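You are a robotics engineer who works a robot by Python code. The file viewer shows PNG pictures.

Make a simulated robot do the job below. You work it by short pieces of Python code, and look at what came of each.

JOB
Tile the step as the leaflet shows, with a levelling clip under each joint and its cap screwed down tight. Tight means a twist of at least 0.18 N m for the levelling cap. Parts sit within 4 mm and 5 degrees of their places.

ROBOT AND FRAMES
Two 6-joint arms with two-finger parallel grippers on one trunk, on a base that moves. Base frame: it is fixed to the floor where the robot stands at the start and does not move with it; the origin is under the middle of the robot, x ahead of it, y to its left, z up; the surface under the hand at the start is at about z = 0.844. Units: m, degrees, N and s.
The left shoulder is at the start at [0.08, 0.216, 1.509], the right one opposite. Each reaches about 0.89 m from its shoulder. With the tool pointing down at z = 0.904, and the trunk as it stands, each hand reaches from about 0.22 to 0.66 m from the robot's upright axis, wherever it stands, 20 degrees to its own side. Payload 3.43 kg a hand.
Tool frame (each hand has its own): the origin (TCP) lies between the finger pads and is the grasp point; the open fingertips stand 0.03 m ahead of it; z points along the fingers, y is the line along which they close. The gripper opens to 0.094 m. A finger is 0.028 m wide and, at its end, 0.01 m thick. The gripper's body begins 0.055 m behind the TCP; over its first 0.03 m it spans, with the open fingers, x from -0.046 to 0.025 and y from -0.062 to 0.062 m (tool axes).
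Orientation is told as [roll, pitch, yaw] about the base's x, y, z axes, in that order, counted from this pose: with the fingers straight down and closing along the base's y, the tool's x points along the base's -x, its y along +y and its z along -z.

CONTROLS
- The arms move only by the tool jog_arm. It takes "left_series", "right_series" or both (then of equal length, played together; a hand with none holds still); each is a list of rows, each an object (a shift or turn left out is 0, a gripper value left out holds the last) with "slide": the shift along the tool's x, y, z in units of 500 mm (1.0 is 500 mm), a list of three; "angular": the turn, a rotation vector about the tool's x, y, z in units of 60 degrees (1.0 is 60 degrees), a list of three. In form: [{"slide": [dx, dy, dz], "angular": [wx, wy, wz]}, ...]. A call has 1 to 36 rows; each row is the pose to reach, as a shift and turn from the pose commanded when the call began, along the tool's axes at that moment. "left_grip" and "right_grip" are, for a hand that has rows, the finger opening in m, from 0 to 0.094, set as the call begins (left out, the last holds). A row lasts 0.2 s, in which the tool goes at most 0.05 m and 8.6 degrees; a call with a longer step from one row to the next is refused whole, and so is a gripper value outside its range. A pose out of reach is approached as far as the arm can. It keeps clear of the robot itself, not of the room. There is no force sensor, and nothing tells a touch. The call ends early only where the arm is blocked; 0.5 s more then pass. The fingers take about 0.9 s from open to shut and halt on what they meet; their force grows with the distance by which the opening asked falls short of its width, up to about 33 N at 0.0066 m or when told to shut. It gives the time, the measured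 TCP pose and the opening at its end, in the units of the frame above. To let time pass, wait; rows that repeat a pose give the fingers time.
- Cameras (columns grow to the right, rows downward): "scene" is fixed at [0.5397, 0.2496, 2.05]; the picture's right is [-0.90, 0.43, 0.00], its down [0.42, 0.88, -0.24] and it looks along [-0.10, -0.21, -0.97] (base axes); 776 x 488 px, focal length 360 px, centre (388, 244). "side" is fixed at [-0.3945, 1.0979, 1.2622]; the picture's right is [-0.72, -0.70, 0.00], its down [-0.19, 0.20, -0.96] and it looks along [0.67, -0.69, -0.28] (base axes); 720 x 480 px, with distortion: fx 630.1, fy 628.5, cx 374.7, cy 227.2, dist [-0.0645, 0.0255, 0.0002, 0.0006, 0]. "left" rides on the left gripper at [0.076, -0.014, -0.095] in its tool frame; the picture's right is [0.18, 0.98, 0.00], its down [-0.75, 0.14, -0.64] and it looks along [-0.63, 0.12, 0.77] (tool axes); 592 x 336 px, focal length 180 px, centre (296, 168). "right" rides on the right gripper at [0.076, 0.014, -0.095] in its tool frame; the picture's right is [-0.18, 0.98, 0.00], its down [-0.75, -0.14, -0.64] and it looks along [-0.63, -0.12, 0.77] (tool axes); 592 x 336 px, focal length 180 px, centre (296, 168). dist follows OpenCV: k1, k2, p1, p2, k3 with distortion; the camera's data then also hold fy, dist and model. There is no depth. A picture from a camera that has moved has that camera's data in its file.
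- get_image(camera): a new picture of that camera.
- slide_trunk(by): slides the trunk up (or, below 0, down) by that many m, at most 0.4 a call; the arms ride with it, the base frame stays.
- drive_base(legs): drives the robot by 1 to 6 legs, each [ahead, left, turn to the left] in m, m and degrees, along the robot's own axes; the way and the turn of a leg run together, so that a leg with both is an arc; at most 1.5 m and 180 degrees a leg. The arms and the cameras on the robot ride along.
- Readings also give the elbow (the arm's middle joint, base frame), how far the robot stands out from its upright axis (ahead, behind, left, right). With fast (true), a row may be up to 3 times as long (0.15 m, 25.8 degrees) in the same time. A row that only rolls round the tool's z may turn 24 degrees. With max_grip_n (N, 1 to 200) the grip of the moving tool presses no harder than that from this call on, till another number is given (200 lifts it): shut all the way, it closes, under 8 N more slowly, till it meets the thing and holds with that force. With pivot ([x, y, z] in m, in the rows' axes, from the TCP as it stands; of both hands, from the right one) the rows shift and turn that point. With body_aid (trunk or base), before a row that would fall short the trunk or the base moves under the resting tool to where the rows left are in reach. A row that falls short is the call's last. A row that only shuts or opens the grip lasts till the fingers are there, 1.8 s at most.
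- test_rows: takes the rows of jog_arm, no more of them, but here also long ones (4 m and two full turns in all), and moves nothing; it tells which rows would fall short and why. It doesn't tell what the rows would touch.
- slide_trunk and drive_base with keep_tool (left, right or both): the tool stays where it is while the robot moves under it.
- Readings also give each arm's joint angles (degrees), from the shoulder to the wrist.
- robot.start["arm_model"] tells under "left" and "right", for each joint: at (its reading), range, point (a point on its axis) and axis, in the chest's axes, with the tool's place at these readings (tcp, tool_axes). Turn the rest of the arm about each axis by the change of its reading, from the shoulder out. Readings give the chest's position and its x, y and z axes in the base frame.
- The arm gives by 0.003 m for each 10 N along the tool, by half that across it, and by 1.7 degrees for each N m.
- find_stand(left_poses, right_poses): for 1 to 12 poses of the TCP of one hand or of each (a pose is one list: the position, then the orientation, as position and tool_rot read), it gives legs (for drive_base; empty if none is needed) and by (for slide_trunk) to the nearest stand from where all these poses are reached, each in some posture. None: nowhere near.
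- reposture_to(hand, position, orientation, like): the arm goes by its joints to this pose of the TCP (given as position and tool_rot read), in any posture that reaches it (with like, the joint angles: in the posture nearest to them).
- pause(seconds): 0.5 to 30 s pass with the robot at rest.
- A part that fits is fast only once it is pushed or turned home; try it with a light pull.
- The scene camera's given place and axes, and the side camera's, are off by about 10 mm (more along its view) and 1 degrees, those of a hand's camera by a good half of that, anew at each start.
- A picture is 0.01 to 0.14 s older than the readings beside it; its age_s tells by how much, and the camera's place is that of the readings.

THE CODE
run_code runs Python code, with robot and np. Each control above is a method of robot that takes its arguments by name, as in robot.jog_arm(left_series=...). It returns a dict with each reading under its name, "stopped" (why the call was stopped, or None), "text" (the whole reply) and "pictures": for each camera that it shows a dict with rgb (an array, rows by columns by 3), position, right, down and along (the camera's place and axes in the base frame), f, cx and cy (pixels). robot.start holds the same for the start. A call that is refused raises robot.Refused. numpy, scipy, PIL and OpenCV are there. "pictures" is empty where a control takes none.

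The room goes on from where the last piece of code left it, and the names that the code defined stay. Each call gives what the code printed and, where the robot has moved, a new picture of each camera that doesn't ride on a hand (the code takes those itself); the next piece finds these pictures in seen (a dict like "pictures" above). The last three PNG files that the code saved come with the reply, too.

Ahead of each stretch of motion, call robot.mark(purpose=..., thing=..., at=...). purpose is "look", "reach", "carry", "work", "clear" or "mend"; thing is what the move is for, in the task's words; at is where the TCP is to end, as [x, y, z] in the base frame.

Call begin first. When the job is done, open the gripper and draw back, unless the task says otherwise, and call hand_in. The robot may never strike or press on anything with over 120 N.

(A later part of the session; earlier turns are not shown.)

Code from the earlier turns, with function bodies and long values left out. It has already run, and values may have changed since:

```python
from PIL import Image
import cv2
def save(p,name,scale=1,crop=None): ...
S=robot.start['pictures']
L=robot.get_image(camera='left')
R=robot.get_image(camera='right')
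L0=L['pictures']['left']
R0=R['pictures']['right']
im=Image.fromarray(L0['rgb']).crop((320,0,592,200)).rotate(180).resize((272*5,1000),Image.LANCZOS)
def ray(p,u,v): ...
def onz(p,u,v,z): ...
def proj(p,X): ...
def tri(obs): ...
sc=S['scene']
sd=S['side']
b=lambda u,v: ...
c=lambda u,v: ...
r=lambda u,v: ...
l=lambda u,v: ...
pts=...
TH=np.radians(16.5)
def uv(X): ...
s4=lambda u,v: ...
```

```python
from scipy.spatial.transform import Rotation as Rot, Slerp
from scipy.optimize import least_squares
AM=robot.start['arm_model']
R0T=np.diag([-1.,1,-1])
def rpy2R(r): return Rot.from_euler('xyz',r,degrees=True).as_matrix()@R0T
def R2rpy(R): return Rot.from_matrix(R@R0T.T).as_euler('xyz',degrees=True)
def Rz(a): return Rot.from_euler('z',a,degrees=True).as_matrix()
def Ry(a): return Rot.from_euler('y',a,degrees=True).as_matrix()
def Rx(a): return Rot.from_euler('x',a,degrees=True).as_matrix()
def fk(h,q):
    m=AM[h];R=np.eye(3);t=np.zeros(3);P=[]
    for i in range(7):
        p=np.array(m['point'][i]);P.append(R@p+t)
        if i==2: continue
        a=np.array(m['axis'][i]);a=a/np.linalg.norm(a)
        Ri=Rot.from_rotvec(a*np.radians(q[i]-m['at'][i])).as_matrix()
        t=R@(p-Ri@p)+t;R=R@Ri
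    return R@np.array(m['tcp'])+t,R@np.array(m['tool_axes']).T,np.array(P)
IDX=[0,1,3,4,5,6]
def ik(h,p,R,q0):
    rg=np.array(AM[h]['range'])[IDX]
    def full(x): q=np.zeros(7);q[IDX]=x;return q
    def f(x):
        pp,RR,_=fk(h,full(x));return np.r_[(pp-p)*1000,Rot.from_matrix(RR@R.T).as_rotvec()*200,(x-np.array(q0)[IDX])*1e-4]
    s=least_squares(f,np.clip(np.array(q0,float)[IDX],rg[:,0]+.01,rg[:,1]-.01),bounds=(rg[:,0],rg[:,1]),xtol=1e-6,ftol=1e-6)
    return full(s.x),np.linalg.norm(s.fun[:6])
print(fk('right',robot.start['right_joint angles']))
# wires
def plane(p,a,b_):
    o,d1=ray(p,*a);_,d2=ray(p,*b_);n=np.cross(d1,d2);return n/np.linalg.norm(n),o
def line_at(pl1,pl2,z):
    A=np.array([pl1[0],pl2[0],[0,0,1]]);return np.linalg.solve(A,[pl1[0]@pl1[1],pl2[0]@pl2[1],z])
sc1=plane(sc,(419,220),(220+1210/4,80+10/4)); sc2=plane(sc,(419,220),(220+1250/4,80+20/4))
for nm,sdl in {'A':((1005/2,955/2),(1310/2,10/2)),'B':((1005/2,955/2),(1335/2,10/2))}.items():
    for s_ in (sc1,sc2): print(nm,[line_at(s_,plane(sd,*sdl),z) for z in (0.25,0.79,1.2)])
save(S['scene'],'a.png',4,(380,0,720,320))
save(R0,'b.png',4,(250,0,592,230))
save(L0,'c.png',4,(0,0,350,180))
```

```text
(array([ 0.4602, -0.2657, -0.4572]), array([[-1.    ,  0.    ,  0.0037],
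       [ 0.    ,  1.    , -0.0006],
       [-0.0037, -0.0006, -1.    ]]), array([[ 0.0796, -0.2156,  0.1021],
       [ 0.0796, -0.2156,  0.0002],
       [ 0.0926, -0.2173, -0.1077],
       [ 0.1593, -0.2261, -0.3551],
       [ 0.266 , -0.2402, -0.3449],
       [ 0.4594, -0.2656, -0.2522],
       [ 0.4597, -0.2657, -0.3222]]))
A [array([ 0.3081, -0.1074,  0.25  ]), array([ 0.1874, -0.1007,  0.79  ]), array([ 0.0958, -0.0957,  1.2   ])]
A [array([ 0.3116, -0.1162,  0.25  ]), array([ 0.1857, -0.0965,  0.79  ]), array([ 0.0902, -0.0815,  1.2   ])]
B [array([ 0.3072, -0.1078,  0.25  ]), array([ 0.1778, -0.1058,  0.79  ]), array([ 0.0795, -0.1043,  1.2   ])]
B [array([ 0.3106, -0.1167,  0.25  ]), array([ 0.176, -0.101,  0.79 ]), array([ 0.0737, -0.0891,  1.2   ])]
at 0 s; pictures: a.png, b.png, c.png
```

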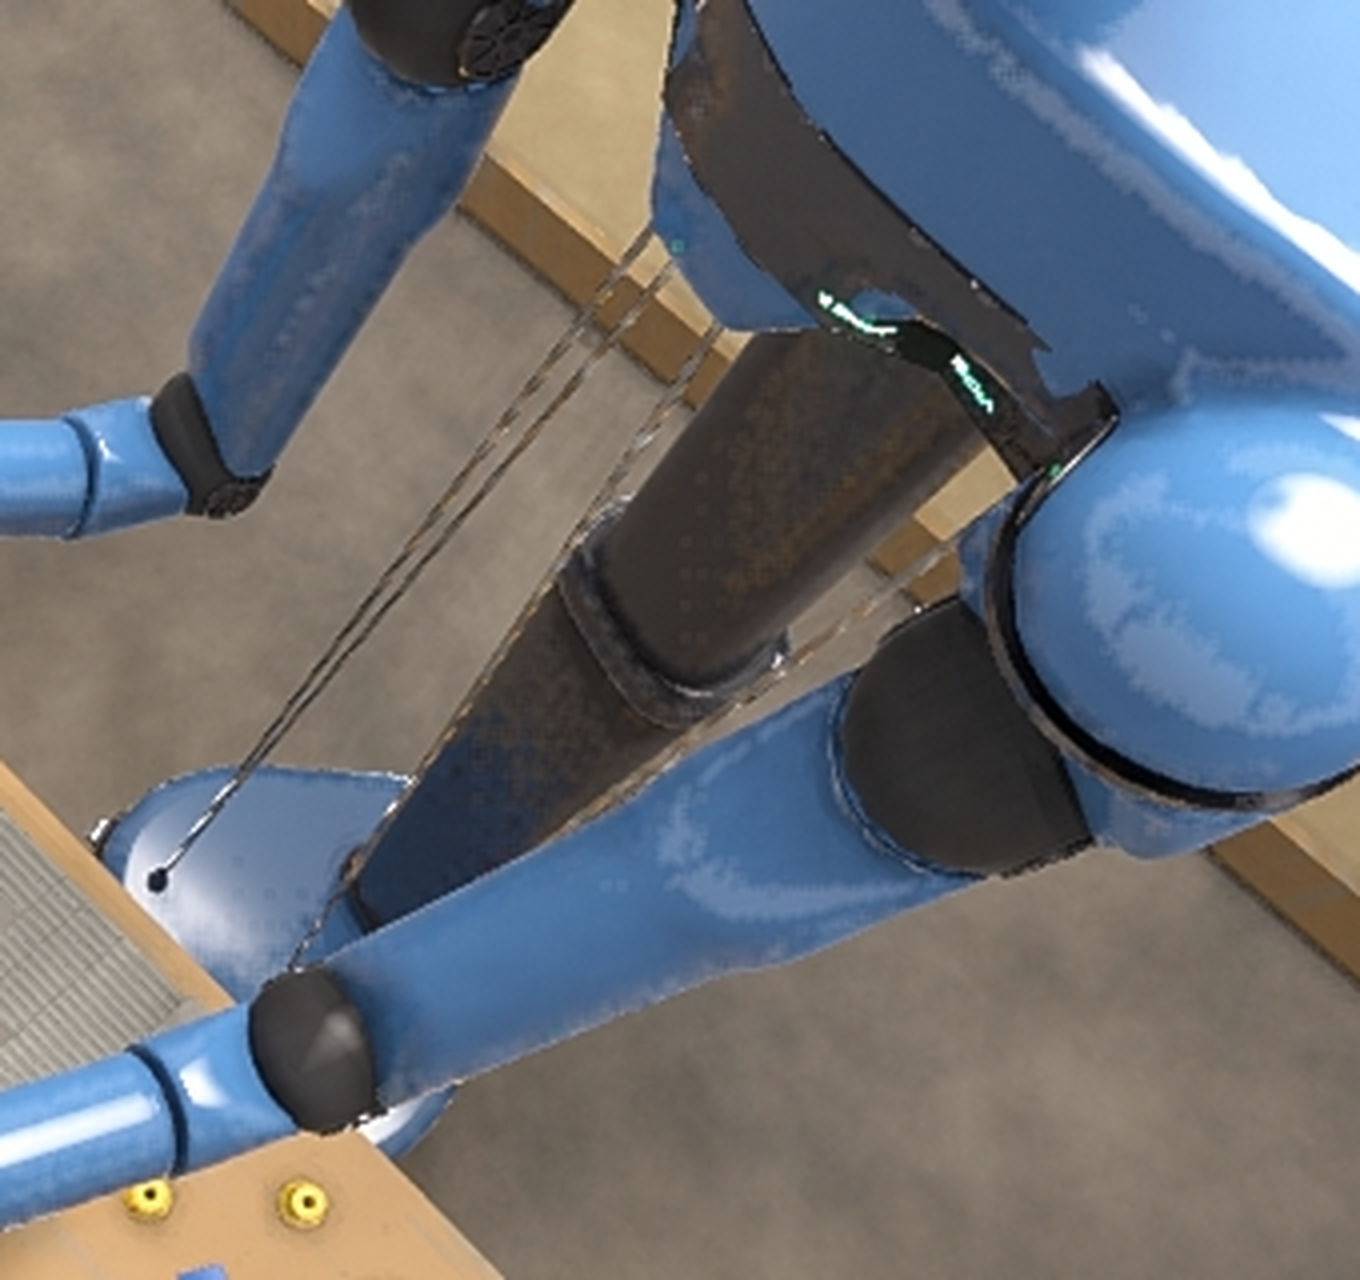

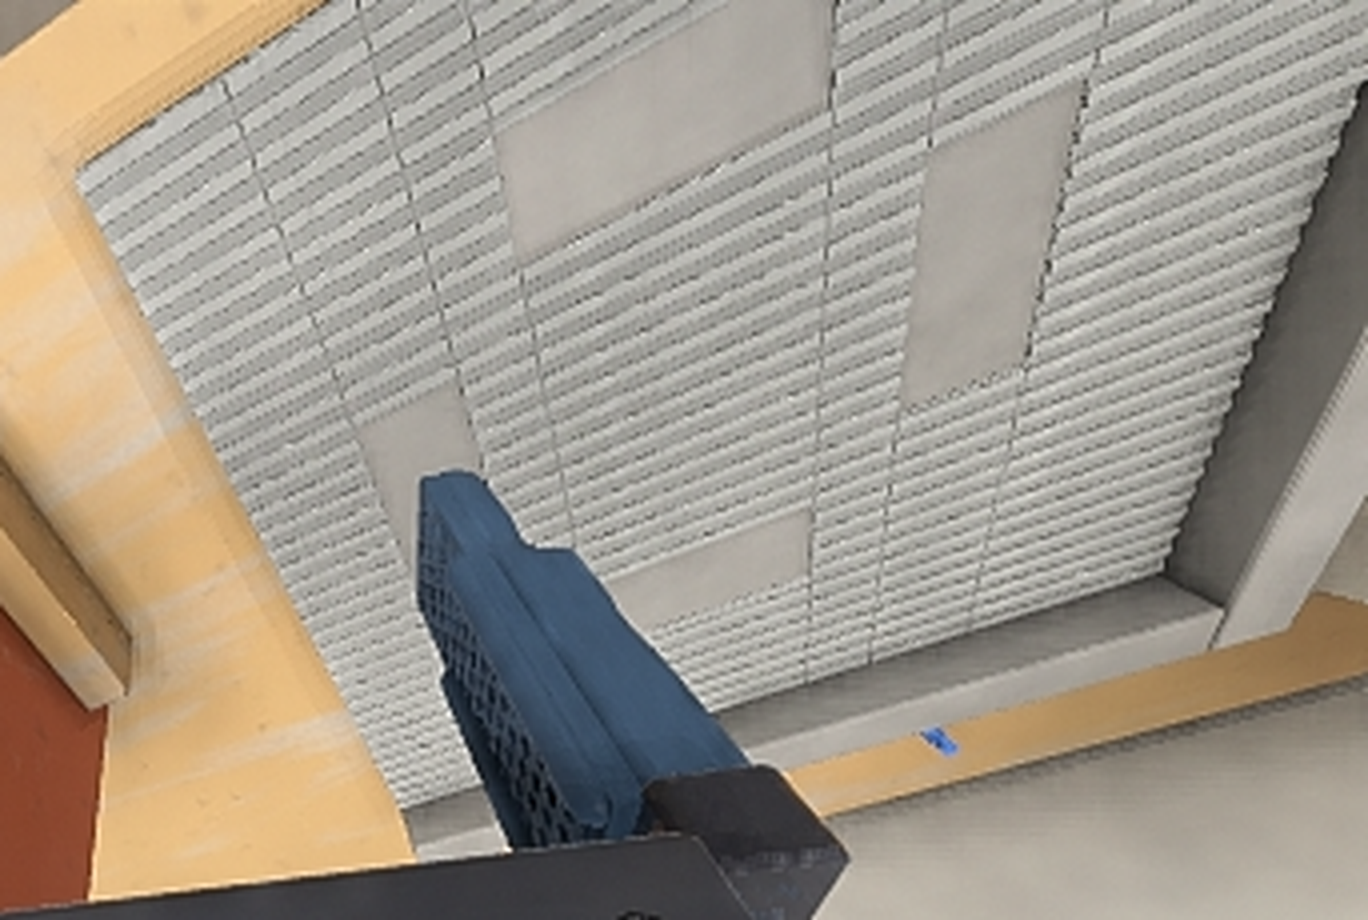

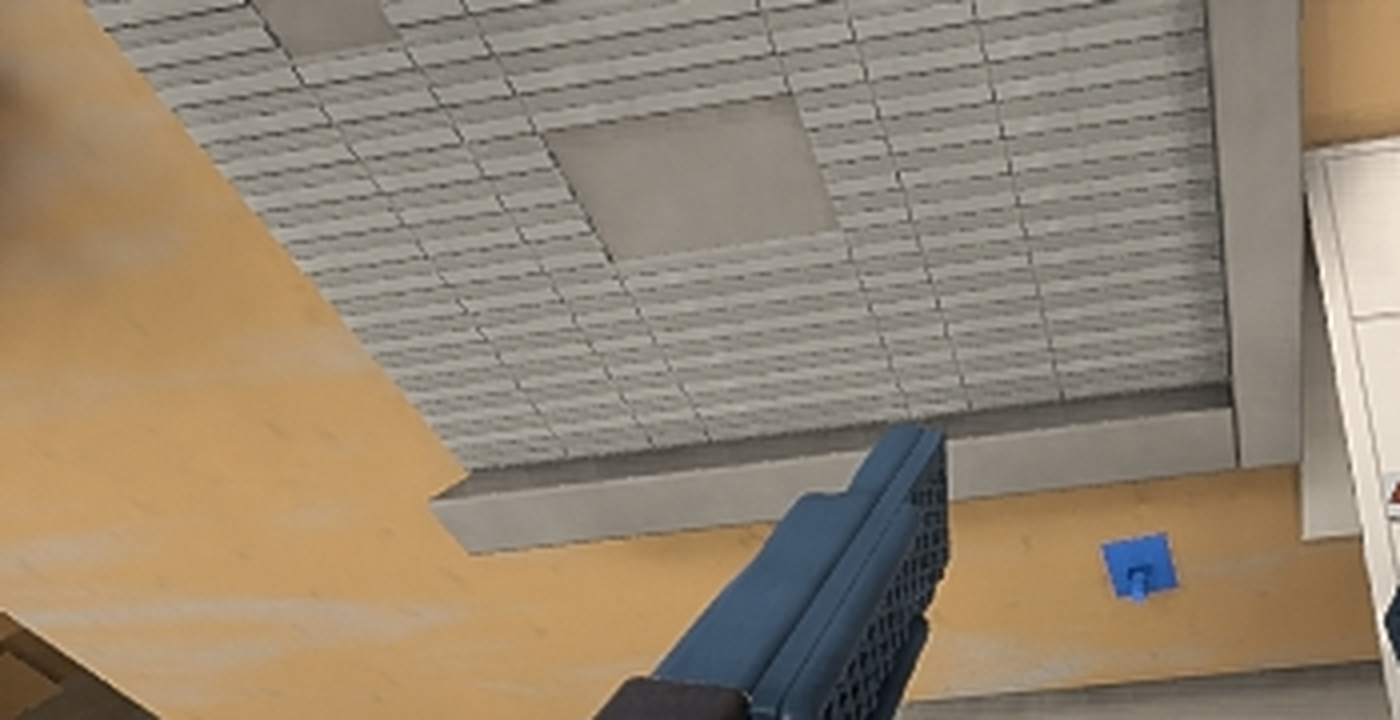

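```python
sc['cam']='scene';sd['cam']='side';L0['cam']='left';R0['cam']='right'
PICS={'sc0':sc,'sd0':sd,'L0':L0,'R0':R0}
CAL={k:np.zeros(6) for k in('scene','side','left','right')}
def cor(p,c=None,extra=None):
    c=CAL[p['cam']] if c is None else c
    if extra is not None: c=c+extra
    A=np.array([p['right'],p['down'],p['along']]).T
    U,_,Vt=np.linalg.svd(A);A=U@Vt
    A2=A@Rot.from_rotvec(np.radians(c[3:])).as_matrix()
    q=dict(p);q['position']=np.array(p['position'])+A@c[:3]/1000;q['right'],q['down'],q['along']=A2.T
    return q
# step model (mm, deg)
PAR=dict(ox=670,oy=167,yaw=16.5,z=844,La=380,Lb=380,kh=20,kw=25,zt=790,b1=75,b2=125,b3=150,b4=250,b5=280,b6=330,
 a1=75,a2=125,a3=150,a4=250,a5=280,a6=330,pd=1.0)
def SW(a,b_,z=None,P=None):
    P=P or PAR;t=np.radians(P['yaw']);z=P['z'] if z is None else z
    return np.array([P['ox']-a*np.cos(t)+b_*np.sin(t),P['oy']-a*np.sin(t)-b_*np.cos(t),z])/1000
def WS(X,P=None):
    P=P or PAR;t=np.radians(P['yaw']);d=np.array(X)*1000-[P['ox'],P['oy'],0]
    return np.array([-d[0]*np.cos(t)-d[1]*np.sin(t),d[0]*np.sin(t)-d[1]*np.cos(t),d[2]])
def model(P):
    z=P['z'];k=z+P['kh'];w=P['kw'];M={}
    f=lambda a,b_,zz:SW(a,b_,zz,P)
    M['nr']=f(P['La'],P['Lb'],z);M['ic']=f(0,0,z);M['ict']=f(0,0,k);M['oct']=f(-w,-w,k);M['oct2']=f(-w,0,k)
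    M['frm']=f(0,P['Lb'],z);M['fri']=f(0,P['Lb'],k);M['fro']=f(-w,P['Lb'],k)
    M['nli']=f(P['La'],0,k);M['nlo']=f(P['La'],-w,k);M['nlb']=f(P['La'],-w,P['zt']);M['nrb']=f(P['La'],P['Lb'],P['zt'])
    for n,(af,an,bl,br) in {'1':('a1','a2','b3','b4'),'2':('a3','a4','b1','b2'),'3':('a3','a4','b5','b6'),'4':('a5','a6','b3','b4')}.items():
        for s1,a in(('f',af),('n',an)):
            for s2,b_ in(('l',bl),('r',br)): M['p'+n+s1+s2]=f(P[a],P[b_],z-1)
    for i in range(1,7): M['e%d'%i]=f(0,P['b%d'%i],z-1)
    return M
OBS=[]
def add(pic,d,scale=1,off=(0,0),sig=0.5):
    for n,(u,v) in d.items(): OBS.append((pic,n,off[0]+u/scale,off[1]+v/scale,sig))
add('R0',dict(nr=(78,172),ic=(1163,572),ict=(1224,609),oct=(1290,628),oct2=(1211,648),frm=(400,810),p4nr=(497,122),p4fr=(523,266),p4fl=(830,103),p2nr=(930,147),p2nl=(1089,76),p2fl=(1027,367),p2fr=(901,415),p1nl=(813,511),p1fl=(809,578),p3nr=(356,425),p3nl=(458,382),e1=(970,629),e2=(869,663),e3=(805,685),clipC=(935,738)),4,(250,0))
add('L0',dict(ic=(1228,381),ict=(1232,407),oct=(1298,463),oct2=(1239,468),frm=(468,473),fri=(430,500),fro=(470,555),p1nr=(540,132),p1nl=(792,94),p1fl=(840,228),p1fr=(613,263),p3fr=(293,60),p3fl=(403,40),e1=(1063,400),e2=(968,411),e3=(910,418),e4=(711,441),e5=(654,448),e6=(568,458),clipC=(1141,566),leafbr=(1308,152)),4)
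add('sc0',dict(nr=(533,378),fro=(163,672),fri=(190,652),p3nr=(470,508),p3nl=(497,540),p3fl=(403,618),p3fr=(378,585),p4nr=(590,508),p4nl=(662,590),p4fl=(622,622),p4fr=(550,540),p1nr=(405,675),p1nl=(480,755),p1fl=(440,788),p1fr=(368,705),p2nr=(625,683),p2nl=(650,712),p2fr=(533,763),
 cap1=(790,874),cap2=(948,881),cap3=(1033,995),cap4=(1090,1137),clipA=(846,972),clipB=(907,1177),clipC=(338,1037),t1tf=(181,356),t4tn=(270,88),tnl=(1254,1073),tnr=(285,77),leaftr=(407,1110),leafbr=(598,958)),4,(220,80),0.6)
add('sd0',dict(nr=(1079,386),fro=(515,285),fri=(543,288),frm=(544,328),nli=(892,510),nlo=(877,522),nlb=(870,659),nrb=(1078,447),cap1=(571,598),cap2=(668,693),cap3=(532,778),cap4=(303,858),clipA=(453,715),clipB=(138,806),t1tf=(818,82),t1tn=(1100,93),t4tn=(1146,72),tnr=(1262,324)),4,(260,120),0.6)
add('sd0',dict(leaftr=(657,46)),4,(120,130),0.6); add('sd0',dict(tnl=(803,795)),2)
add('R0',dict(t1tn=(302,350),t4tn=(152,430),tnr=(188,266)),2,sig=0.8)
PRI={'z':(844,1.0),'pd':(1,1)}
FREE={}
def BA(verbose=True,models=(model,)):
    global PAR
    keys=list(PAR)
    def allM(P):
        M={}
        for m in models: M.update(m(P))
        return M
    M=allM(PAR)
    fn=sorted({o[1] for o in OBS if o[1] not in M})
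    fn=[n for n in fn if sum(o[1]==n for o in OBS)>1]
    for n in fn:
        if n not in FREE: FREE[n]=tri([(cor(PICS[o[0]]),o[2],o[3]) for o in OBS if o[1]==n])[0]
    ob=[o for o in OBS if o[1] in M or o[1] in fn]
    cams=list(CAL);pics=sorted({o[0] for o in ob});hp=[p for p in pics if PICS[p]['cam'] in('left','right')]
    x0=np.r_[[PAR[k] for k in keys],np.concatenate([CAL[c] for c in cams]),np.zeros(6*len(hp)),np.concatenate([FREE[n]*1000 for n in fn])]
    byp={p:[o for o in ob if o[0]==p] for p in pics}
    def un(x):
        i=len(keys);P=dict(zip(keys,x[:i]));C={c:x[i+6*j:i+6*j+6] for j,c in enumerate(cams)};i+=24
        E={p:x[i+6*j:i+6*j+6] for j,p in enumerate(hp)};i+=6*len(hp)
        return P,C,E,{n:x[i+3*j:i+3*j+3]/1000 for j,n in enumerate(fn)}
    def f(x):
        P,C,E,F=un(x);M=allM(P);M.update(F);r=[]
        for p in pics:
            q=cor(PICS[p],C[PICS[p]['cam']],E.get(p));o=byp[p]
            r.append(((proj(q,np.array([M[k[1]] for k in o]))-np.array([k[2:4] for k in o]))/np.array([k[4] for k in o])[:,None]).ravel())
        for c_ in cams: r.append(C[c_]/(np.array([7,7,12,.7,.7,.7]) if c_ in('scene','side') else np.array([3.5,3.5,5,.45,.45,.45])))
        for p in hp: r.append(E[p]/np.array([.3,.3,.3,.1,.1,.1]))
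        r.append([(P[k]-v[0])/v[1] for k,v in PRI.items()])
        r.append((x[:len(keys)]-x0[:len(keys)])/200)
        return np.concatenate(r)
    s=least_squares(f,x0,loss='soft_l1',f_scale=1.5)
    P,C,E,F=un(s.x);PAR.update(P);CAL.update(C);FREE.update(F)
    sdv=np.sqrt(np.diag(np.linalg.pinv(s.jac.T@s.jac)))
    if verbose:
        print({k:'%.1f±%.1f'%(P[k],sdv[i]) for i,k in enumerate(keys)})
        for j,c_ in enumerate(cams): print(c_,C[c_].round(2),sdv[len(keys)+6*j:len(keys)+6*j+6].round(2))
        M=allM(P);M.update(F)
        for p in pics:
            q=cor(PICS[p],None,E.get(p));e={o[1]:proj(q,M[o[1]])-o[2:4] for o in byp[p]}
            print(p,'rms %.2f'%np.sqrt(np.mean(np.square(list(e.values())))),{k:v.round(1).tolist() for k,v in e.items() if np.linalg.norm(v)>1.2})
        for n in fn: print(n,WS(F[n]).round(1),end='; ')
BA()
```

```text
{'ox': '661.5±4.0', 'oy': '185.1±3.1', 'yaw': '16.7±0.2', 'z': '844.0±1.0', 'La': '381.8±2.2', 'Lb': '380.8±2.4', 'kh': '29.0±0.7', 'kw': '29.0±0.6', 'zt': '802.1±1.9', 'b1': '79.2±0.8', 'b2': '122.3±1.0', 'b3': '153.5±1.1', 'b4': '252.2±1.7', 'b5': '283.5±1.8', 'b6': '326.3±2.1', 'a1': '78.2±0.8', 'a2': '121.5±0.9', 'a3': '151.4±1.0', 'a4': '253.5±1.6', 'a5': '283.8±1.7', 'a6': '330.3±2.0', 'pd': '1.0±1.0'}
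scene [ 4.29  0.12  5.01 -0.41  0.27  0.2 ] [6.45 5.43 7.16 0.26 0.31 0.24]
side [ 5.38 -2.61 -3.97  0.04 -0.37  0.62] [6.04 4.2  8.7  0.14 0.23 0.23]
left [-0.69  6.   -1.35 -0.64 -0.11  0.26] [2.8  3.69 2.92 0.34 0.3  0.24]
right [ 0.4  -3.47  4.98  0.48  0.26  0.38] [2.88 3.28 2.84 0.23 0.21 0.23]
L0 rms 0.65 {'fri': [-1.8, -0.5], 'clipC': [-0.2, 2.7]}
R0 rms 0.62 {'ict': [1.5, -0.4], 'p1nl': [-0.1, -1.3], 'e1': [-0.7, 1.1], 'clipC': [0.1, -2.1]}
sc0 rms 0.66 {'p3fl': [1.4, 0.8], 'p4nr': [-0.7, 1.3], 'p4fl': [0.4, 1.5], 'p4fr': [-0.6, 1.8], 'p1nr': [0.1, -1.3], 'p2nr': [-0.8, -1.5], 'p2nl': [1.5, 0.4], 'p2fr': [-0.2, -1.5]}
sd0 rms 0.40 {'fro': [-2.0, -0.2]}
cap1 [245.3 -95.8 834.3]; cap2 [ 338.3 -189.6  833.2]; cap3 [ 324.3 -302.1  833.2]; cap4 [ 277.6 -410.7  833.2]; clipA [ 226.4 -187.6  801.5]; clipB [ 148.6 -339.4  800.1]; clipC [-119.    61.2  815.6]; leafbr [ 81.2 -38.3 829.1]; leaftr [ -71.3  -38.4 1067.9]; t1tf [ 152.1  512.6 1009.8]; t1tn [ 352.1  511.7 1014.2]; t4tn [ 351.7  649.2 1011.7]; tnl [ 422.9 -477.2  796. ]; tnr [421.1 802.5 797.3];
at 0 s; pictures: none, as the robot has not moved
```

```python
OBS[:]=[o for o in OBS if not((o[0]=='R0' and o[1]=='clipC') or o[1]=='leafbr')]
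BA()
def RS(): return Rz(PAR['yaw'])
def Rdown(yaw=0,tilt=0): return RS()@Ry(-tilt)@Rz(yaw)@R0T
def Rtile(yaw,pitch): return RS()@Rz(yaw)@Rx(pitch)@R0T
def stand(a,b_,psi,zc): 
    p=SW(a,b_,zc);return p,Rz(PAR['yaw']+psi)
def sim(h,st,poses,q0,show=1):
    c,Rc=st;q=np.array(q0,float);out=[]
    for i,(p,R) in enumerate(poses):
        q,e=ik(h,Rc.T@(p-c),Rc.T@R,q);P=fk(h,q)[2];out.append(q)
        if show and (i%show==0 or e>0.5 or i==len(poses)-1): print(i,WS(p).round(),q[IDX].round(),'err %.1f'%e,'elb',(P[3]+[0,0,c[2]]).round(2),'wr',(P[5]+[0,0,c[2]]).round(2))
    return np.array(out)
def lerp(keys,n):
    keys=np.array(keys,float);out=[]
    for k0,k1 in zip(keys[:-1],keys[1:]):
        for t in np.arange(n)/n: out.append(k0+(k1-k0)*t)
    out.append(keys[-1]);return out
print()
for nm,sg in(('L',1),('R',-1)):
  for br,bl in((516,110),(562,320)):
    print(nm,br,bl)
    K=[(252,br,991,0,0),(252,br,1060,0,0),(290,(br+bl)/2,1050,-55*sg,15*sg),(380,bl+30,950,-90*sg,60*sg),(415,bl,850,-90*sg,90*sg),(470,bl,850,-90*sg,90*sg)]
    sim('right',stand(910,190,0,1400),[(SW(*k[:3]),Rtile(*k[3:])) for k in lerp(K,6)],[7,30,0,70,0,-100,0],3)
```

```text
{'ox': '661.2±4.1', 'oy': '184.3±3.1', 'yaw': '16.8±0.2', 'z': '844.0±1.0', 'La': '381.6±2.3', 'Lb': '380.0±2.4', 'kh': '28.9±0.7', 'kw': '28.9±0.6', 'zt': '802.0±1.9', 'b1': '79.0±0.9', 'b2': '122.0±1.0', 'b3': '153.2±1.1', 'b4': '251.7±1.7', 'b5': '283.0±1.9', 'b6': '325.8±2.1', 'a1': '78.0±0.8', 'a2': '121.3±0.9', 'a3': '151.2±1.0', 'a4': '253.2±1.6', 'a5': '283.5±1.8', 'a6': '330.1±2.0', 'pd': '1.0±1.0'}
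scene [ 4.34 -0.62  4.42 -0.43  0.28  0.17] [6.48 5.44 7.22 0.26 0.32 0.25]
side [ 6.17 -3.44 -4.77  0.01 -0.39  0.63] [6.2  4.26 8.74 0.14 0.23 0.23]
left [-0.55  6.32  0.21 -0.41 -0.21  0.17] [2.79 3.81 2.96 0.32 0.31 0.24]
right [ 0.34 -4.24  4.88  0.37  0.23  0.4 ] [2.88 3.46 2.87 0.22 0.21 0.23]
L0 rms 0.51 {'fri': [-1.9, -0.5]}
R0 rms 0.54 {'ict': [1.4, -0.5], 'p1nl': [-0.0, -1.3], 'e1': [-0.7, 1.0]}
sc0 rms 0.66 {'p3fl': [1.4, 0.7], 'p4nr': [-0.7, 1.3], 'p4fl': [0.3, 1.4], 'p4fr': [-0.6, 1.8], 'p1nr': [0.1, -1.3], 'p2nr': [-0.9, -1.5], 'p2nl': [1.4, 0.3], 'p2fr': [-0.3, -1.6]}
sd0 rms 0.41 {'fro': [-2.0, -0.2]}
cap1 [245.1 -96.6 834.4]; cap2 [ 338.1 -190.4  833.5]; cap3 [ 324.  -302.9  833.5]; cap4 [ 277.3 -411.5  833.5]; clipA [ 226.1 -188.4  801.7]; clipB [ 148.3 -340.2  800.4]; clipC [-124.4   62.6  793.1]; leaftr [ -71.6  -38.9 1068.2]; t1tf [ 151.9  512.3 1009.7]; t1tn [ 352.4  510.5 1014.3]; t4tn [ 351.9  649.  1011.4]; tnl [ 422.6 -478.1  796.3]; tnr [421.2 802.3 796.9]; 
L 516 110
0 [252. 516. 991.] [  11.   42.   61.    0. -104.  -11.] err 0.0 elb [ 0.35 -0.27  1.16] wr [ 0.66 -0.33  1.2 ]
3 [ 252.  516. 1026.] [  11.   43.   65.    0. -109.  -11.] err 0.0 elb [ 0.35 -0.27  1.16] wr [ 0.66 -0.33  1.23]
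6 [ 252.  516. 1060.] [  11.   45.   69.    0. -114.  -11.] err 0.0 elb [ 0.36 -0.27  1.17] wr [ 0.66 -0.33  1.27]
7 [ 258.  482. 1058.] [   9.   43.   72.    3. -115.    2.] err 1.3 elb [ 0.35 -0.26  1.16] wr [ 0.65 -0.3   1.26]
8 [ 265.  448. 1057.] [   6.   40.   76.    5. -115.   15.] err 3.9 elb [ 0.34 -0.24  1.15] wr [ 0.64 -0.28  1.26]
9 [ 271.  415. 1055.] [   3.   38.   81.    8. -115.   28.] err 2.5 elb [ 0.33 -0.23  1.14] wr [ 0.63 -0.25  1.26]
12 [ 290.  313. 1050.] [  -7.   30.   93.    7. -110.   65.] err 0.0 elb [ 0.29 -0.19  1.11] wr [ 0.58 -0.15  1.25]
15 [ 335.  227. 1000.] [-21.  11. 107.  -2. -80.  93.] err 0.0 elb [ 0.18 -0.18  1.05] wr [ 0.46 -0.07  1.16]
18 [380. 140. 950.] [-44.   4.  95. -46. -57. 145.] err 0.0 elb [ 0.12 -0.17  1.04] wr [0.35 0.05 1.05]
21 [398. 125. 900.] [-49.   3.  81. -72. -49. 172.] err 11.7 elb [ 0.11 -0.17  1.04] wr [0.32 0.06 0.97]
22 [403. 120. 883.] [-50.   3.  79. -74. -48. 172.] err 32.4 elb [ 0.11 -0.18  1.04] wr [0.31 0.06 0.96]
23 [409. 115. 867.] [-51.   2.  77. -76. -47. 172.] err 53.1 elb [ 0.11 -0.18  1.04] wr [0.31 0.06 0.95]
24 [415. 110. 850.] [-52.   2.  76. -78. -47. 172.] err 73.9 elb [ 0.11 -0.17  1.04] wr [0.3  0.06 0.94]
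25 [424. 110. 850.] [-53.   2.  77. -78. -48. 172.] err 74.1 elb [ 0.11 -0.18  1.04] wr [0.29 0.06 0.94]
26 [433. 110. 850.] [-54.   1.  78. -78. -50. 172.] err 74.3 elb [ 0.1  -0.18  1.04] wr [0.28 0.06 0.94]
27 [442. 110. 850.] [-55.   0.  78. -78. -51. 172.] err 74.6 elb [ 0.1  -0.19  1.04] wr [0.27 0.06 0.94]
28 [452. 110. 850.] [-57.  -1.  79. -78. -52. 172.] err 75.0 elb [ 0.1  -0.19  1.04] wr [0.27 0.07 0.94]
29 [461. 110. 850.] [-58.  -1.  80. -78. -54. 172.] err 75.4 elb [ 0.09 -0.19  1.04] wr [0.26 0.07 0.94]
30 [470. 110. 850.] [-59.  -2.  81. -78. -55. 172.] err 75.8 elb [ 0.09 -0.2   1.04] wr [0.25 0.07 0.94]
L 562 320
0 [252. 562. 991.] [  15.   45.   57.    0. -102.  -15.] err 0.0 elb [ 0.35 -0.29  1.17] wr [ 0.66 -0.37  1.2 ]
3 [ 252.  562. 1026.] [  15.   46.   61.    0. -107.  -15.] err 0.0 elb [ 0.35 -0.29  1.17] wr [ 0.66 -0.37  1.23]
6 [ 252.  562. 1060.] [  15.   47.   65.    0. -112.  -15.] err 0.0 elb [ 0.36 -0.29  1.18] wr [ 0.66 -0.37  1.27]
9 [ 271.  502. 1055.] [  12.   40.   77.    8. -115.   19.] err 0.2 elb [ 0.33 -0.27  1.15] wr [ 0.63 -0.34  1.26]
12 [ 290.  441. 1050.] [   8.   30.   93.   11. -111.   52.] err 0.0 elb [ 0.29 -0.24  1.11] wr [ 0.58 -0.28  1.25]
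15 [ 335.  396. 1000.] [  4.   7. 111.  13. -83.  71.] err 0.0 elb [ 0.16 -0.22  1.04] wr [ 0.46 -0.24  1.16]
18 [380. 350. 950.] [-12. -12. 111. -15. -41. 108.] err 0.0 elb [ 0.04 -0.22  1.04] wr [ 0.35 -0.16  1.05]
21 [398. 335. 900.] [-17. -16.  96. -69. -17. 163.] err 0.0 elb [ 0.02 -0.23  1.04] wr [ 0.31 -0.15  0.95]
22 [403. 330. 883.] [-17. -16.  94. -79. -16. 172.] err 17.1 elb [ 0.02 -0.23  1.04] wr [ 0.31 -0.14  0.94]
23 [409. 325. 867.] [-18. -16.  93. -80. -16. 172.] err 39.5 elb [ 0.02 -0.23  1.04] wr [ 0.31 -0.14  0.93]
24 [415. 320. 850.] [-18. -16.  92. -80. -15. 172.] err 61.9 elb [ 0.02 -0.24  1.04] wr [ 0.3  -0.14  0.93]
25 [424. 320. 850.] [-19. -17.  93. -80. -16. 172.] err 62.7 elb [ 0.01 -0.24  1.04] wr [ 0.3  -0.14  0.93]
26 [433. 320. 850.] [-20. -18.  94. -80. -17. 172.] err 63.6 elb [ 0.01 -0.24  1.04] wr [ 0.29 -0.14  0.93]
27 [442. 320. 850.] [-20. -20.  95. -80. -17. 172.] err 64.6 elb [-0.   -0.25  1.05] wr [ 0.28 -0.14  0.93]
28 [452. 320. 850.] [-21. -21.  96. -80. -18. 172.] err 65.6 elb [-0.01 -0.25  1.05] wr [ 0.27 -0.14  0.93]
29 [461. 320. 850.] [-22. -22.  97. -80. -19. 172.] err 66.8 elb [-0.01 -0.25  1.05] wr [ 0.26 -0.14  0.93]
30 [470. 320. 850.] [-23. -23.  98. -80. -19. 172.] err 68.0 elb [-0.02 -0.26  1.05] wr [ 0.25 -0.14  0.93]
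R 516 110
0 [252. 516. 991.] [  11.   42.   61.    0. -104.  -11.] err 0.0 elb [ 0.35 -0.27  1.16] wr [ 0.66 -0.33  1.2 ]
3 [ 252.  516. 1026.] [  11.   43.   65.    0. -109.  -11.] err 0.0 elb [ 0.35 -0.27  1.16] wr [ 0.66 -0.33  1.23]
6 [ 252.  516. 1060.] [  11.   45.   69.    0. -114.  -11.] err 0.0 elb [ 0.36 -0.27  1.17] wr [ 0.66 -0.33  1.27]
8 [ 265.  448. 1057.] [   3.   40.   77.   -5. -115.  -23.] err 2.5 elb [ 0.34 -0.23  1.15] wr [ 0.64 -0.24  1.26]
9 [ 271.  415. 1055.] [  -2.   38.   81.   -7. -115.  -29.] err 2.0 elb [ 0.33 -0.21  1.14] wr [ 0.63 -0.2   1.26]
12 [ 290.  313. 1050.] [ -14.   32.   90.  -12. -111.  -47.] err 0.0 elb [ 0.3  -0.16  1.11] wr [ 0.58 -0.09  1.25]
15 [ 335.  227. 1000.] [-30.  15. 100. -27. -88. -48.] err 0.0 elb [ 0.19 -0.15  1.06] wr [0.46 0.   1.16]
18 [380. 140. 950.] [-44.   4.  95. -46. -57. -35.] err 0.0 elb [ 0.12 -0.17  1.04] wr [0.35 0.05 1.05]
21 [398. 125. 900.] [-50.   3.  77. -78. -49.  -1.] err 0.0 elb [ 0.12 -0.17  1.04] wr [0.31 0.06 0.95]
24 [415. 110. 850.] [ -55.   13.   44. -111.  -61.   39.] err 0.0 elb [ 0.15 -0.12  1.06] wr [0.29 0.08 0.85]
27 [442. 110. 850.] [ -58.   10.   48. -108.  -63.   36.] err 0.0 elb [ 0.13 -0.13  1.05] wr [0.26 0.08 0.85]
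30 [470. 110. 850.] [ -62.    7.   52. -105.  -66.   34.] err 0.0 elb [ 0.12 -0.14  1.04] wr [0.23 0.08 0.85]
R 562 320
0 [252. 562. 991.] [  15.   45.   57.    0. -102.  -15.] err 0.0 elb [ 0.35 -0.29  1.17] wr [ 0.66 -0.37  1.2 ]
3 [ 252.  562. 1026.] [  15.   46.   61.    0. -107.  -15.] err 0.0 elb [ 0.35 -0.29  1.17] wr [ 0.66 -0.37  1.23]
6 [ 252.  562. 1060.] [  15.   47.   65.    0. -112.  -15.] err 0.0 elb [ 0.36 -0.29  1.18] wr [ 0.66 -0.37  1.27]
9 [ 271.  502. 1055.] [   8.   39.   80.   -7. -114.  -38.] err 0.0 elb [ 0.33 -0.25  1.14] wr [ 0.63 -0.29  1.26]
12 [ 290.  441. 1050.] [   1.   30.   94.   -9. -111.  -60.] err 0.0 elb [ 0.29 -0.22  1.1 ] wr [ 0.58 -0.22  1.25]
15 [ 335.  396. 1000.] [ -7.   7. 111. -15. -84. -68.] err 0.0 elb [ 0.16 -0.21  1.05] wr [ 0.46 -0.17  1.16]
18 [380. 350. 950.] [-12. -12. 111. -15. -41. -72.] err 0.0 elb [ 0.04 -0.22  1.04] wr [ 0.35 -0.16  1.05]
21 [398. 335. 900.] [-17. -16.  96. -69. -17. -17.] err 0.0 elb [ 0.02 -0.23  1.04] wr [ 0.31 -0.15  0.95]
24 [415. 320. 850.] [ -22.  -11.   72. -140.  -36.   56.] err 0.0 elb [ 0.05 -0.23  1.04] wr [ 0.29 -0.13  0.85]
27 [442. 320. 850.] [ -25.  -15.   75. -137.  -38.   53.] err 0.0 elb [ 0.03 -0.24  1.04] wr [ 0.26 -0.13  0.85]
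30 [470. 320. 850.] [ -29.  -18.   77. -133.  -41.   51.] err 0.0 elb [ 0.01 -0.25  1.04] wr [ 0.23 -0.13  0.85]
at 0 s; pictures: none, as the robot has not moved
```

```python
for z in (0,0.1,0.4,0.8):
    print(z,[WS(onz(cor(sc),u,v,z)).round() for u,v in((380+455/4,205/4),(380+485/4,155/4),(380+1205/4,850/4),(380+1270/4,820/4),(776,300))])
save(sc,'a.png',2)
ST=dict(robot.start)
def pose(h,s=None):
    s=s or ST;return np.array(s[h+'_position']),rpy2R(s[h+'_tool_rot'])
def rows_from(p0,R0_,poses):
    out=[];prev=np.zeros(3)
    for p,R in poses:
        w=Rot.from_matrix(R0_.T@R).as_rotvec();n=np.linalg.norm(w)
        if n>1e-6:
            cands=[w*(1+2*np.pi*k/n) for k in(-1,0,1)];w=min(cands,key=lambda c_:np.linalg.norm(c_-prev))
        prev=w
        out.append({'slide':(R0_.T@(p-p0)/0.5).round(6).tolist(),'angular':(np.degrees(w)/60).round(6).tolist()})
    return out
def test_at(h,st,poses):
    # poses for stand st, expressed for the present stand
    c,Rc=st;c0=np.array(ST['chest position']);Rc0=np.array(ST['chest axes']).T
    ps=[(c0+Rc0@Rc.T@(p-c),Rc0@Rc.T@R) for p,R in poses]
    r=robot.test_rows(**{h+'_series':rows_from(*pose(h),ps)});return r['text']
for br,bl in((516,110),(562,320),(654,305)):
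    K=[(252,br,991,0,0),(252,br,1050,0,0),(290,(br+bl)/2,1040,55,-15),(380,bl+30,950,90,-60),(415,bl,850,90,-90),(470,bl,850,90,-90),(470,bl,880,45,-45),(455,bl,876,0,0)]
    print(br,bl,test_at('right',stand(910,190,0,1400),[(SW(*k[:3]),Rtile(*k[3:])) for k in lerp(K,4)]))
```

```text
0 [array([1855.,  747.,    0.]), array([1965.,  781.,    0.]), array([1859., -796.,    0.]), array([1970., -834.,    0.]), array([ 1831., -1476.,     0.])]
0.1 [array([1770.,  705.,  100.]), array([1874.,  738.,  100.]), array([1773., -762.,  100.]), array([1878., -798.,  100.]), array([ 1747., -1409.,   100.])]
0.4 [array([1512.,  581.,  400.]), array([1601.,  609.,  400.]), array([1515., -660.,  400.]), array([1605., -690.,  400.]), array([ 1493., -1207.,   400.])]
0.8 [array([1170.,  416.,  800.]), array([1236.,  437.,  800.]), array([1172., -524.,  800.]), array([1239., -546.,  800.]), array([1155., -938.,  800.])]
516 110 right hand would fall short: row 19, 20, 21, 22, 23, 24, 25, 26, 27, 28, 29 (row 19: the arm would meet the robot's body; short by 0.009 m and 0.0 degrees; another posture of the arm reaches the last pose; with body_aid the robot looks for a place from which the rows are in reach)
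562 320 every row is in reach
654 305 every row is in reach
at 0 s; pictures: scene, side, a.png
```

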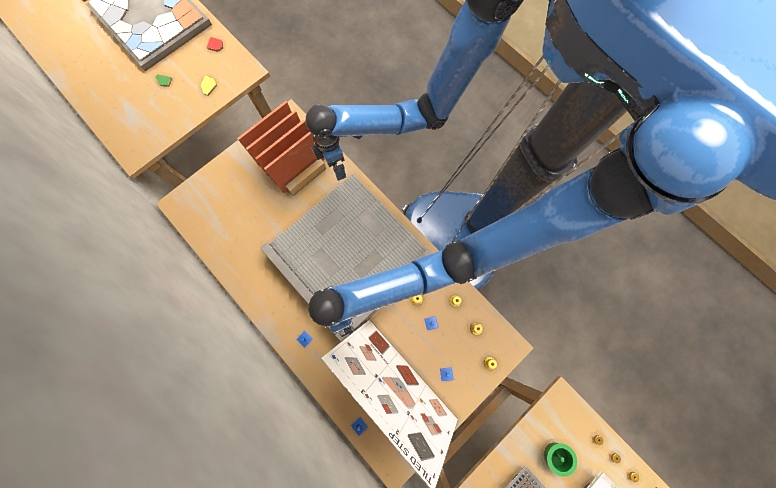

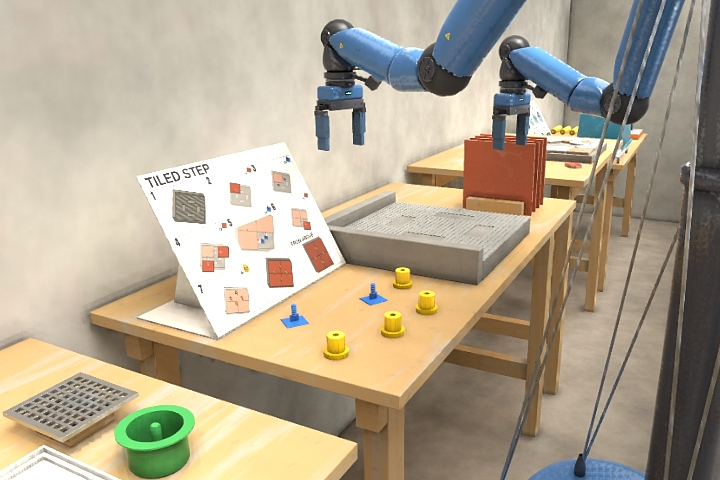

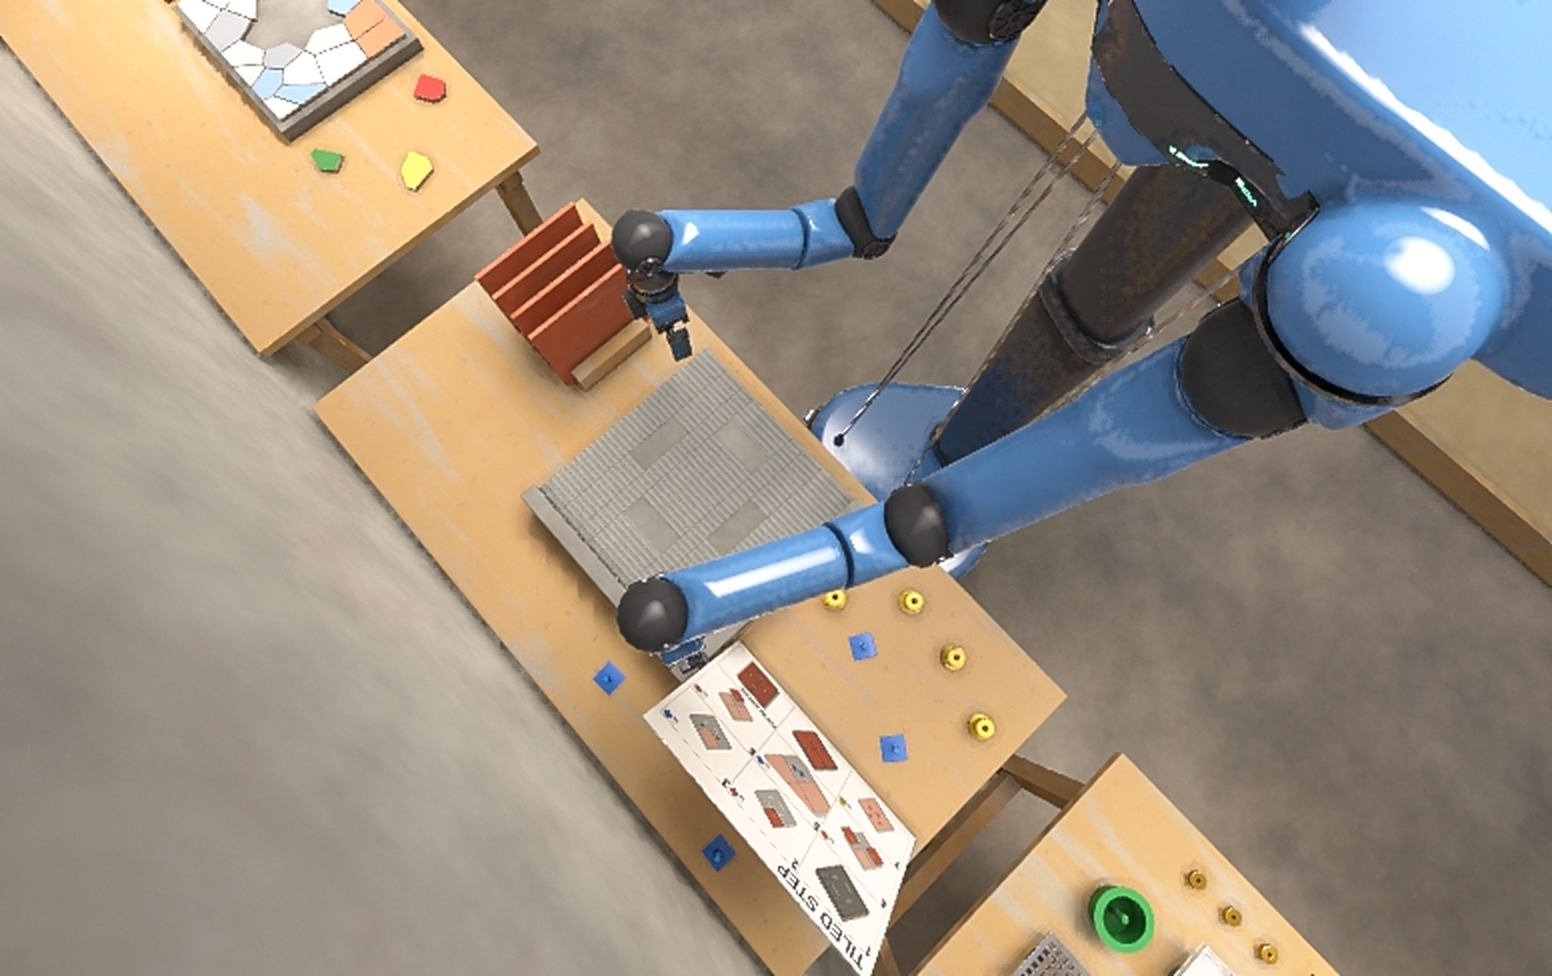

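```python
def stand_sh(h,a,b_,psi,zc):
    Rc=Rz(PAR['yaw']+psi);return SW(a,b_,zc)-Rc@np.array([0.0796,0.2156 if h=='left' else -0.2156,0]),Rc
for sh,br,bl,zc in(((770,280,20),516,110,1390),((750,390,30),608,105,1400),((750,390,30),562,320,1400)):
    st=stand_sh('right',*sh,zc);dz=1508-zc
    K=[(252,br,991-dz,0,0),(252,br,1050-dz,0,0),(290,(br+bl)/2,1040-dz,55,-15),(380,bl+30,1000-dz,90,-60),(415,bl,870,90,-90),(415,bl,850,90,-90),(470,bl,850,90,-90),(470,bl,880,45,-45),(455,bl,876,0,0),(214,bl-10,876,0,0)]
    ps=[(SW(*k[:3]),Rtile(*k[3:])) for k in lerp(K,4)]
    print(WS(st[0]),br,bl,test_at('right',st,ps)); sim('right',st,ps,[7,30,0,70,0,-100,0],4)
def mark_pts(p,pts_,name,scale,crop,col=(255,0,0)):
    im=np.array(Image.fromarray(p['rgb']).crop(crop).resize((int((crop[2]-crop[0])*scale),int((crop[3]-crop[1])*scale)),Image.BICUBIC))
    for X in pts_:
        u,v=(proj(p,X)-crop[:2])*scale
        cv2.circle(im,(int(round(u-.5)),int(round(v-.5))),2,col,-1)
    if name: Image.fromarray(im).save(name)
    return im
def tips(h,s,o=None):
    p,R=pose(h,s);o=s[h+'_opening']/2 if o is None else o
    return [p+R@np.array([x,sy*(o+t),0.03]) for x in(-.014,0,.014) for sy in(-1,1) for t in(0,.01)]
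ims=[mark_pts(cor(R0),tips('right',ST),None,7,(190,100,390,190)),mark_pts(cor(L0),tips('left',ST),None,7,(190,100,390,190))]
Image.fromarray(np.vstack(ims)).save('a.png')
ims=[mark_pts(cor(sd),tips('right',ST),None,9,(480,90,550,160)),mark_pts(cor(sd),tips('left',ST),None,9,(305,90,375,160))]
Image.fromarray(np.hstack(ims)).save('b.png')
```

```text
Traceback (most recent call last):
  File "code9", line 8, in <module>
    print(WS(st[0]),br,bl,test_at('right',st,ps)); sim('right',st,ps,[7,30,0,70,0,-100,0],4)
                          ~~~~~~~^^^^^^^^^^^^^^^
  File "code8", line 21, in test_at
    r=robot.test_rows(**{h+'_series':rows_from(*pose(h),ps)});return r['text']
Refused: the rows must be a list of 1 to 36 entries
at 0 s; pictures: none, as the robot has not moved
```

```python
for sh,br,bl,zc in(((770,280,20),516,110,1390),((750,390,30),608,105,1400),((750,390,30),562,320,1400)):
    st=stand_sh('right',*sh,zc);dz=1508-zc
    K=[(252,br,991-dz,0,0),(252,br,1050-dz,0,0),(290,(br+bl)/2,1040-dz,55,-15),(380,bl+30,1000-dz,90,-60),(415,bl,870,90,-90),(415,bl,850,90,-90),(470,bl,850,90,-90),(470,bl,880,45,-45),(455,bl,876,0,0),(214,bl-10,876,0,0)]
    ps=[(SW(*k[:3]),Rtile(*k[3:])) for k in lerp(K,3)]
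    print(WS(st[0]),br,bl,test_at('right',st,ps)); sim('right',st,ps,[7,30,0,70,0,-100,0],3)
def mark_pts(p,pts_,name,scale,crop,col=(255,0,0)):
    im=np.array(Image.fromarray(p['rgb']).crop(crop).resize((int((crop[2]-crop[0])*scale),int((crop[3]-crop[1])*scale)),Image.BICUBIC))
    for X in pts_:
        u,v=(proj(p,X)-crop[:2])*scale
        cv2.circle(im,(int(round(u-.5)),int(round(v-.5))),2,col,-1)
    if name: Image.fromarray(im).save(name)
    return im
def tips(h,s,o=None):
    p,R=pose(h,s);o=s[h+'_opening']/2 if o is None else o
    return [p+R@np.array([x,sy*(o+t),0.03]) for x in(-.014,0,.014) for sy in(-1,1) for t in(0,.01)]
ims=[mark_pts(cor(R0),tips('right',ST),None,7,(190,100,390,190)),mark_pts(cor(L0),tips('left',ST),None,7,(190,100,390,190))]
Image.fromarray(np.vstack(ims)).save('a.png')
ims=[mark_pts(cor(sd),tips('right',ST),None,9,(480,90,550,160)),mark_pts(cor(sd),tips('left',ST),None,9,(305,90,375,160))]
Image.fromarray(np.hstack(ims)).save('b.png')
```

```text
[ 918.5391  104.6271 1390.    ] 516 110 every row is in reach
0 [252. 516. 873.] [ 45.  38.  49.  -0. -88. -25.] err 0.0 elb [ 0.26 -0.39  1.13] wr [ 0.49 -0.61  1.08]
3 [252. 516. 932.] [ 45.  37.  61.  -0. -99. -25.] err 0.0 elb [ 0.26 -0.39  1.13] wr [ 0.49 -0.61  1.14]
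6 [290. 313. 922.] [ 20.  14.  95.  -9. -97. -57.] err 0.0 elb [ 0.2  -0.26  1.05] wr [ 0.49 -0.37  1.12]
9 [380. 140. 882.] [-13. -16. 104. -45. -42. -35.] err 0.0 elb [ 0.02 -0.23  1.03] wr [ 0.33 -0.16  0.98]
12 [415. 110. 870.] [ -29.  -14.   81. -109.  -53.   30.] err 0.0 elb [ 0.04 -0.24  1.03] wr [ 0.28 -0.11  0.87]
15 [415. 110. 850.] [ -29.  -12.   75. -112.  -54.   34.] err 0.0 elb [ 0.05 -0.23  1.03] wr [ 0.28 -0.11  0.85]
18 [470. 110. 850.] [ -41.  -17.   78. -105.  -65.   31.] err 0.0 elb [ 0.03 -0.26  1.03] wr [ 0.23 -0.09  0.85]
21 [470. 110. 880.] [ -34.   -3.  100.  -45. -101.    2.] err 0.0 elb [ 0.09 -0.21  1.03] wr [ 0.36 -0.03  1.02]
24 [455. 110. 876.] [  -8.    1.  105.    0. -106.   28.] err 0.0 elb [ 0.12 -0.21  1.03] wr [ 0.43 -0.16  1.08]
27 [214. 100. 876.] [  2.  42.  42.   0. -85.  18.] err 0.0 elb [ 0.35 -0.23  1.15] wr [ 0.66 -0.24  1.08]
[ 926.7356  243.0849 1400.    ] 608 105 right hand would fall short: row 28 (row 28: the arm is stretched; short by 0.006 m and 0.0 degrees; the last pose is in reach with the trunk moved by -0.15 m; with body_aid the robot looks for a place from which the rows are in reach)
0 [252. 608. 883.] [ 54.  32.  60.  -0. -92. -24.] err 0.0 elb [ 0.21 -0.4   1.11] wr [ 0.4  -0.65  1.09]
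3 [252. 608. 942.] [  54.   32.   70.   -0. -103.  -24.] err 0.0 elb [ 0.21 -0.4   1.11] wr [ 0.4  -0.65  1.15]
6 [290. 356. 932.] [ 21.  12.  99. -10. -99. -49.] err 0.0 elb [ 0.18 -0.26  1.05] wr [ 0.47 -0.37  1.13]
9 [380. 135. 892.] [-23.  -5.  95. -55. -58. -20.] err 0.0 elb [ 0.08 -0.21  1.04] wr [ 0.37 -0.09  0.99]
12 [415. 105. 870.] [ -36.    1.   64. -101.  -68.   27.] err 0.0 elb [ 0.11 -0.19  1.04] wr [ 0.33 -0.03  0.87]
15 [415. 105. 850.] [ -36.    3.   57. -103.  -69.   32.] err 0.0 elb [ 0.13 -0.18  1.04] wr [ 0.33 -0.03  0.85]
18 [470. 105. 850.] [-45.  -0.  61. -97. -77.  30.] err 0.0 elb [ 0.1  -0.19  1.04] wr [ 0.29 -0.01  0.85]
21 [470. 105. 880.] [ -35.   11.   80.  -43. -106.   13.] err 0.0 elb [ 0.17 -0.15  1.05] wr [0.43 0.03 1.02]
24 [455. 105. 876.] [ -14.    9.   94.    0. -103.   44.] err 0.0 elb [ 0.17 -0.19  1.05] wr [ 0.48 -0.12  1.08]
27 [214.  95. 876.] [  1.  56.  12.   0. -68.  29.] err 4.5 elb [ 0.4  -0.22  1.23] wr [ 0.69 -0.23  1.08]
[ 926.7356  243.0849 1400.    ] 562 320 every row is in reach
0 [252. 562. 883.] [ 49.  29.  65.  -0. -94. -19.] err 0.0 elb [ 0.22 -0.37  1.1 ] wr [ 0.42 -0.61  1.09]
3 [252. 562. 942.] [  49.   29.   75.   -0. -105.  -19.] err 0.0 elb [ 0.22 -0.37  1.1 ] wr [ 0.42 -0.61  1.15]
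6 [290. 441. 932.] [ 33.  11. 100.  -8. -98. -60.] err 0.0 elb [ 0.17 -0.27  1.05] wr [ 0.43 -0.44  1.13]
9 [380. 350. 892.] [ 18. -25. 110. -22. -28. -64.] err 0.0 elb [-0.03 -0.18  1.06] wr [ 0.27 -0.28  0.99]
12 [415. 320. 870.] [   2.  -24.   86. -132.  -39.   49.] err 0.0 elb [-0.03 -0.21  1.05] wr [ 0.23 -0.22  0.87]
15 [415. 320. 850.] [   2.  -22.   80. -135.  -42.   53.] err 0.0 elb [-0.02 -0.21  1.05] wr [ 0.23 -0.22  0.85]
18 [470. 320. 850.] [ -13.  -28.   83. -122.  -53.   46.] err 0.0 elb [-0.05 -0.25  1.06] wr [ 0.18 -0.19  0.85]
21 [470. 320. 880.] [-14. -17. 111. -45. -92.  -3.] err 0.0 elb [ 0.01 -0.23  1.04] wr [ 0.32 -0.15  1.02]
24 [455. 320. 876.] [  17.   -8.  113.    0. -105.   13.] err 0.0 elb [ 0.07 -0.21  1.04] wr [ 0.37 -0.3   1.08]
27 [214. 310. 876.] [ 22.  32.  59.   0. -91.   8.] err 0.0 elb [ 0.29 -0.3   1.11] wr [ 0.58 -0.41  1.08]
at 0 s; pictures: scene, side, a.png, b.png
```

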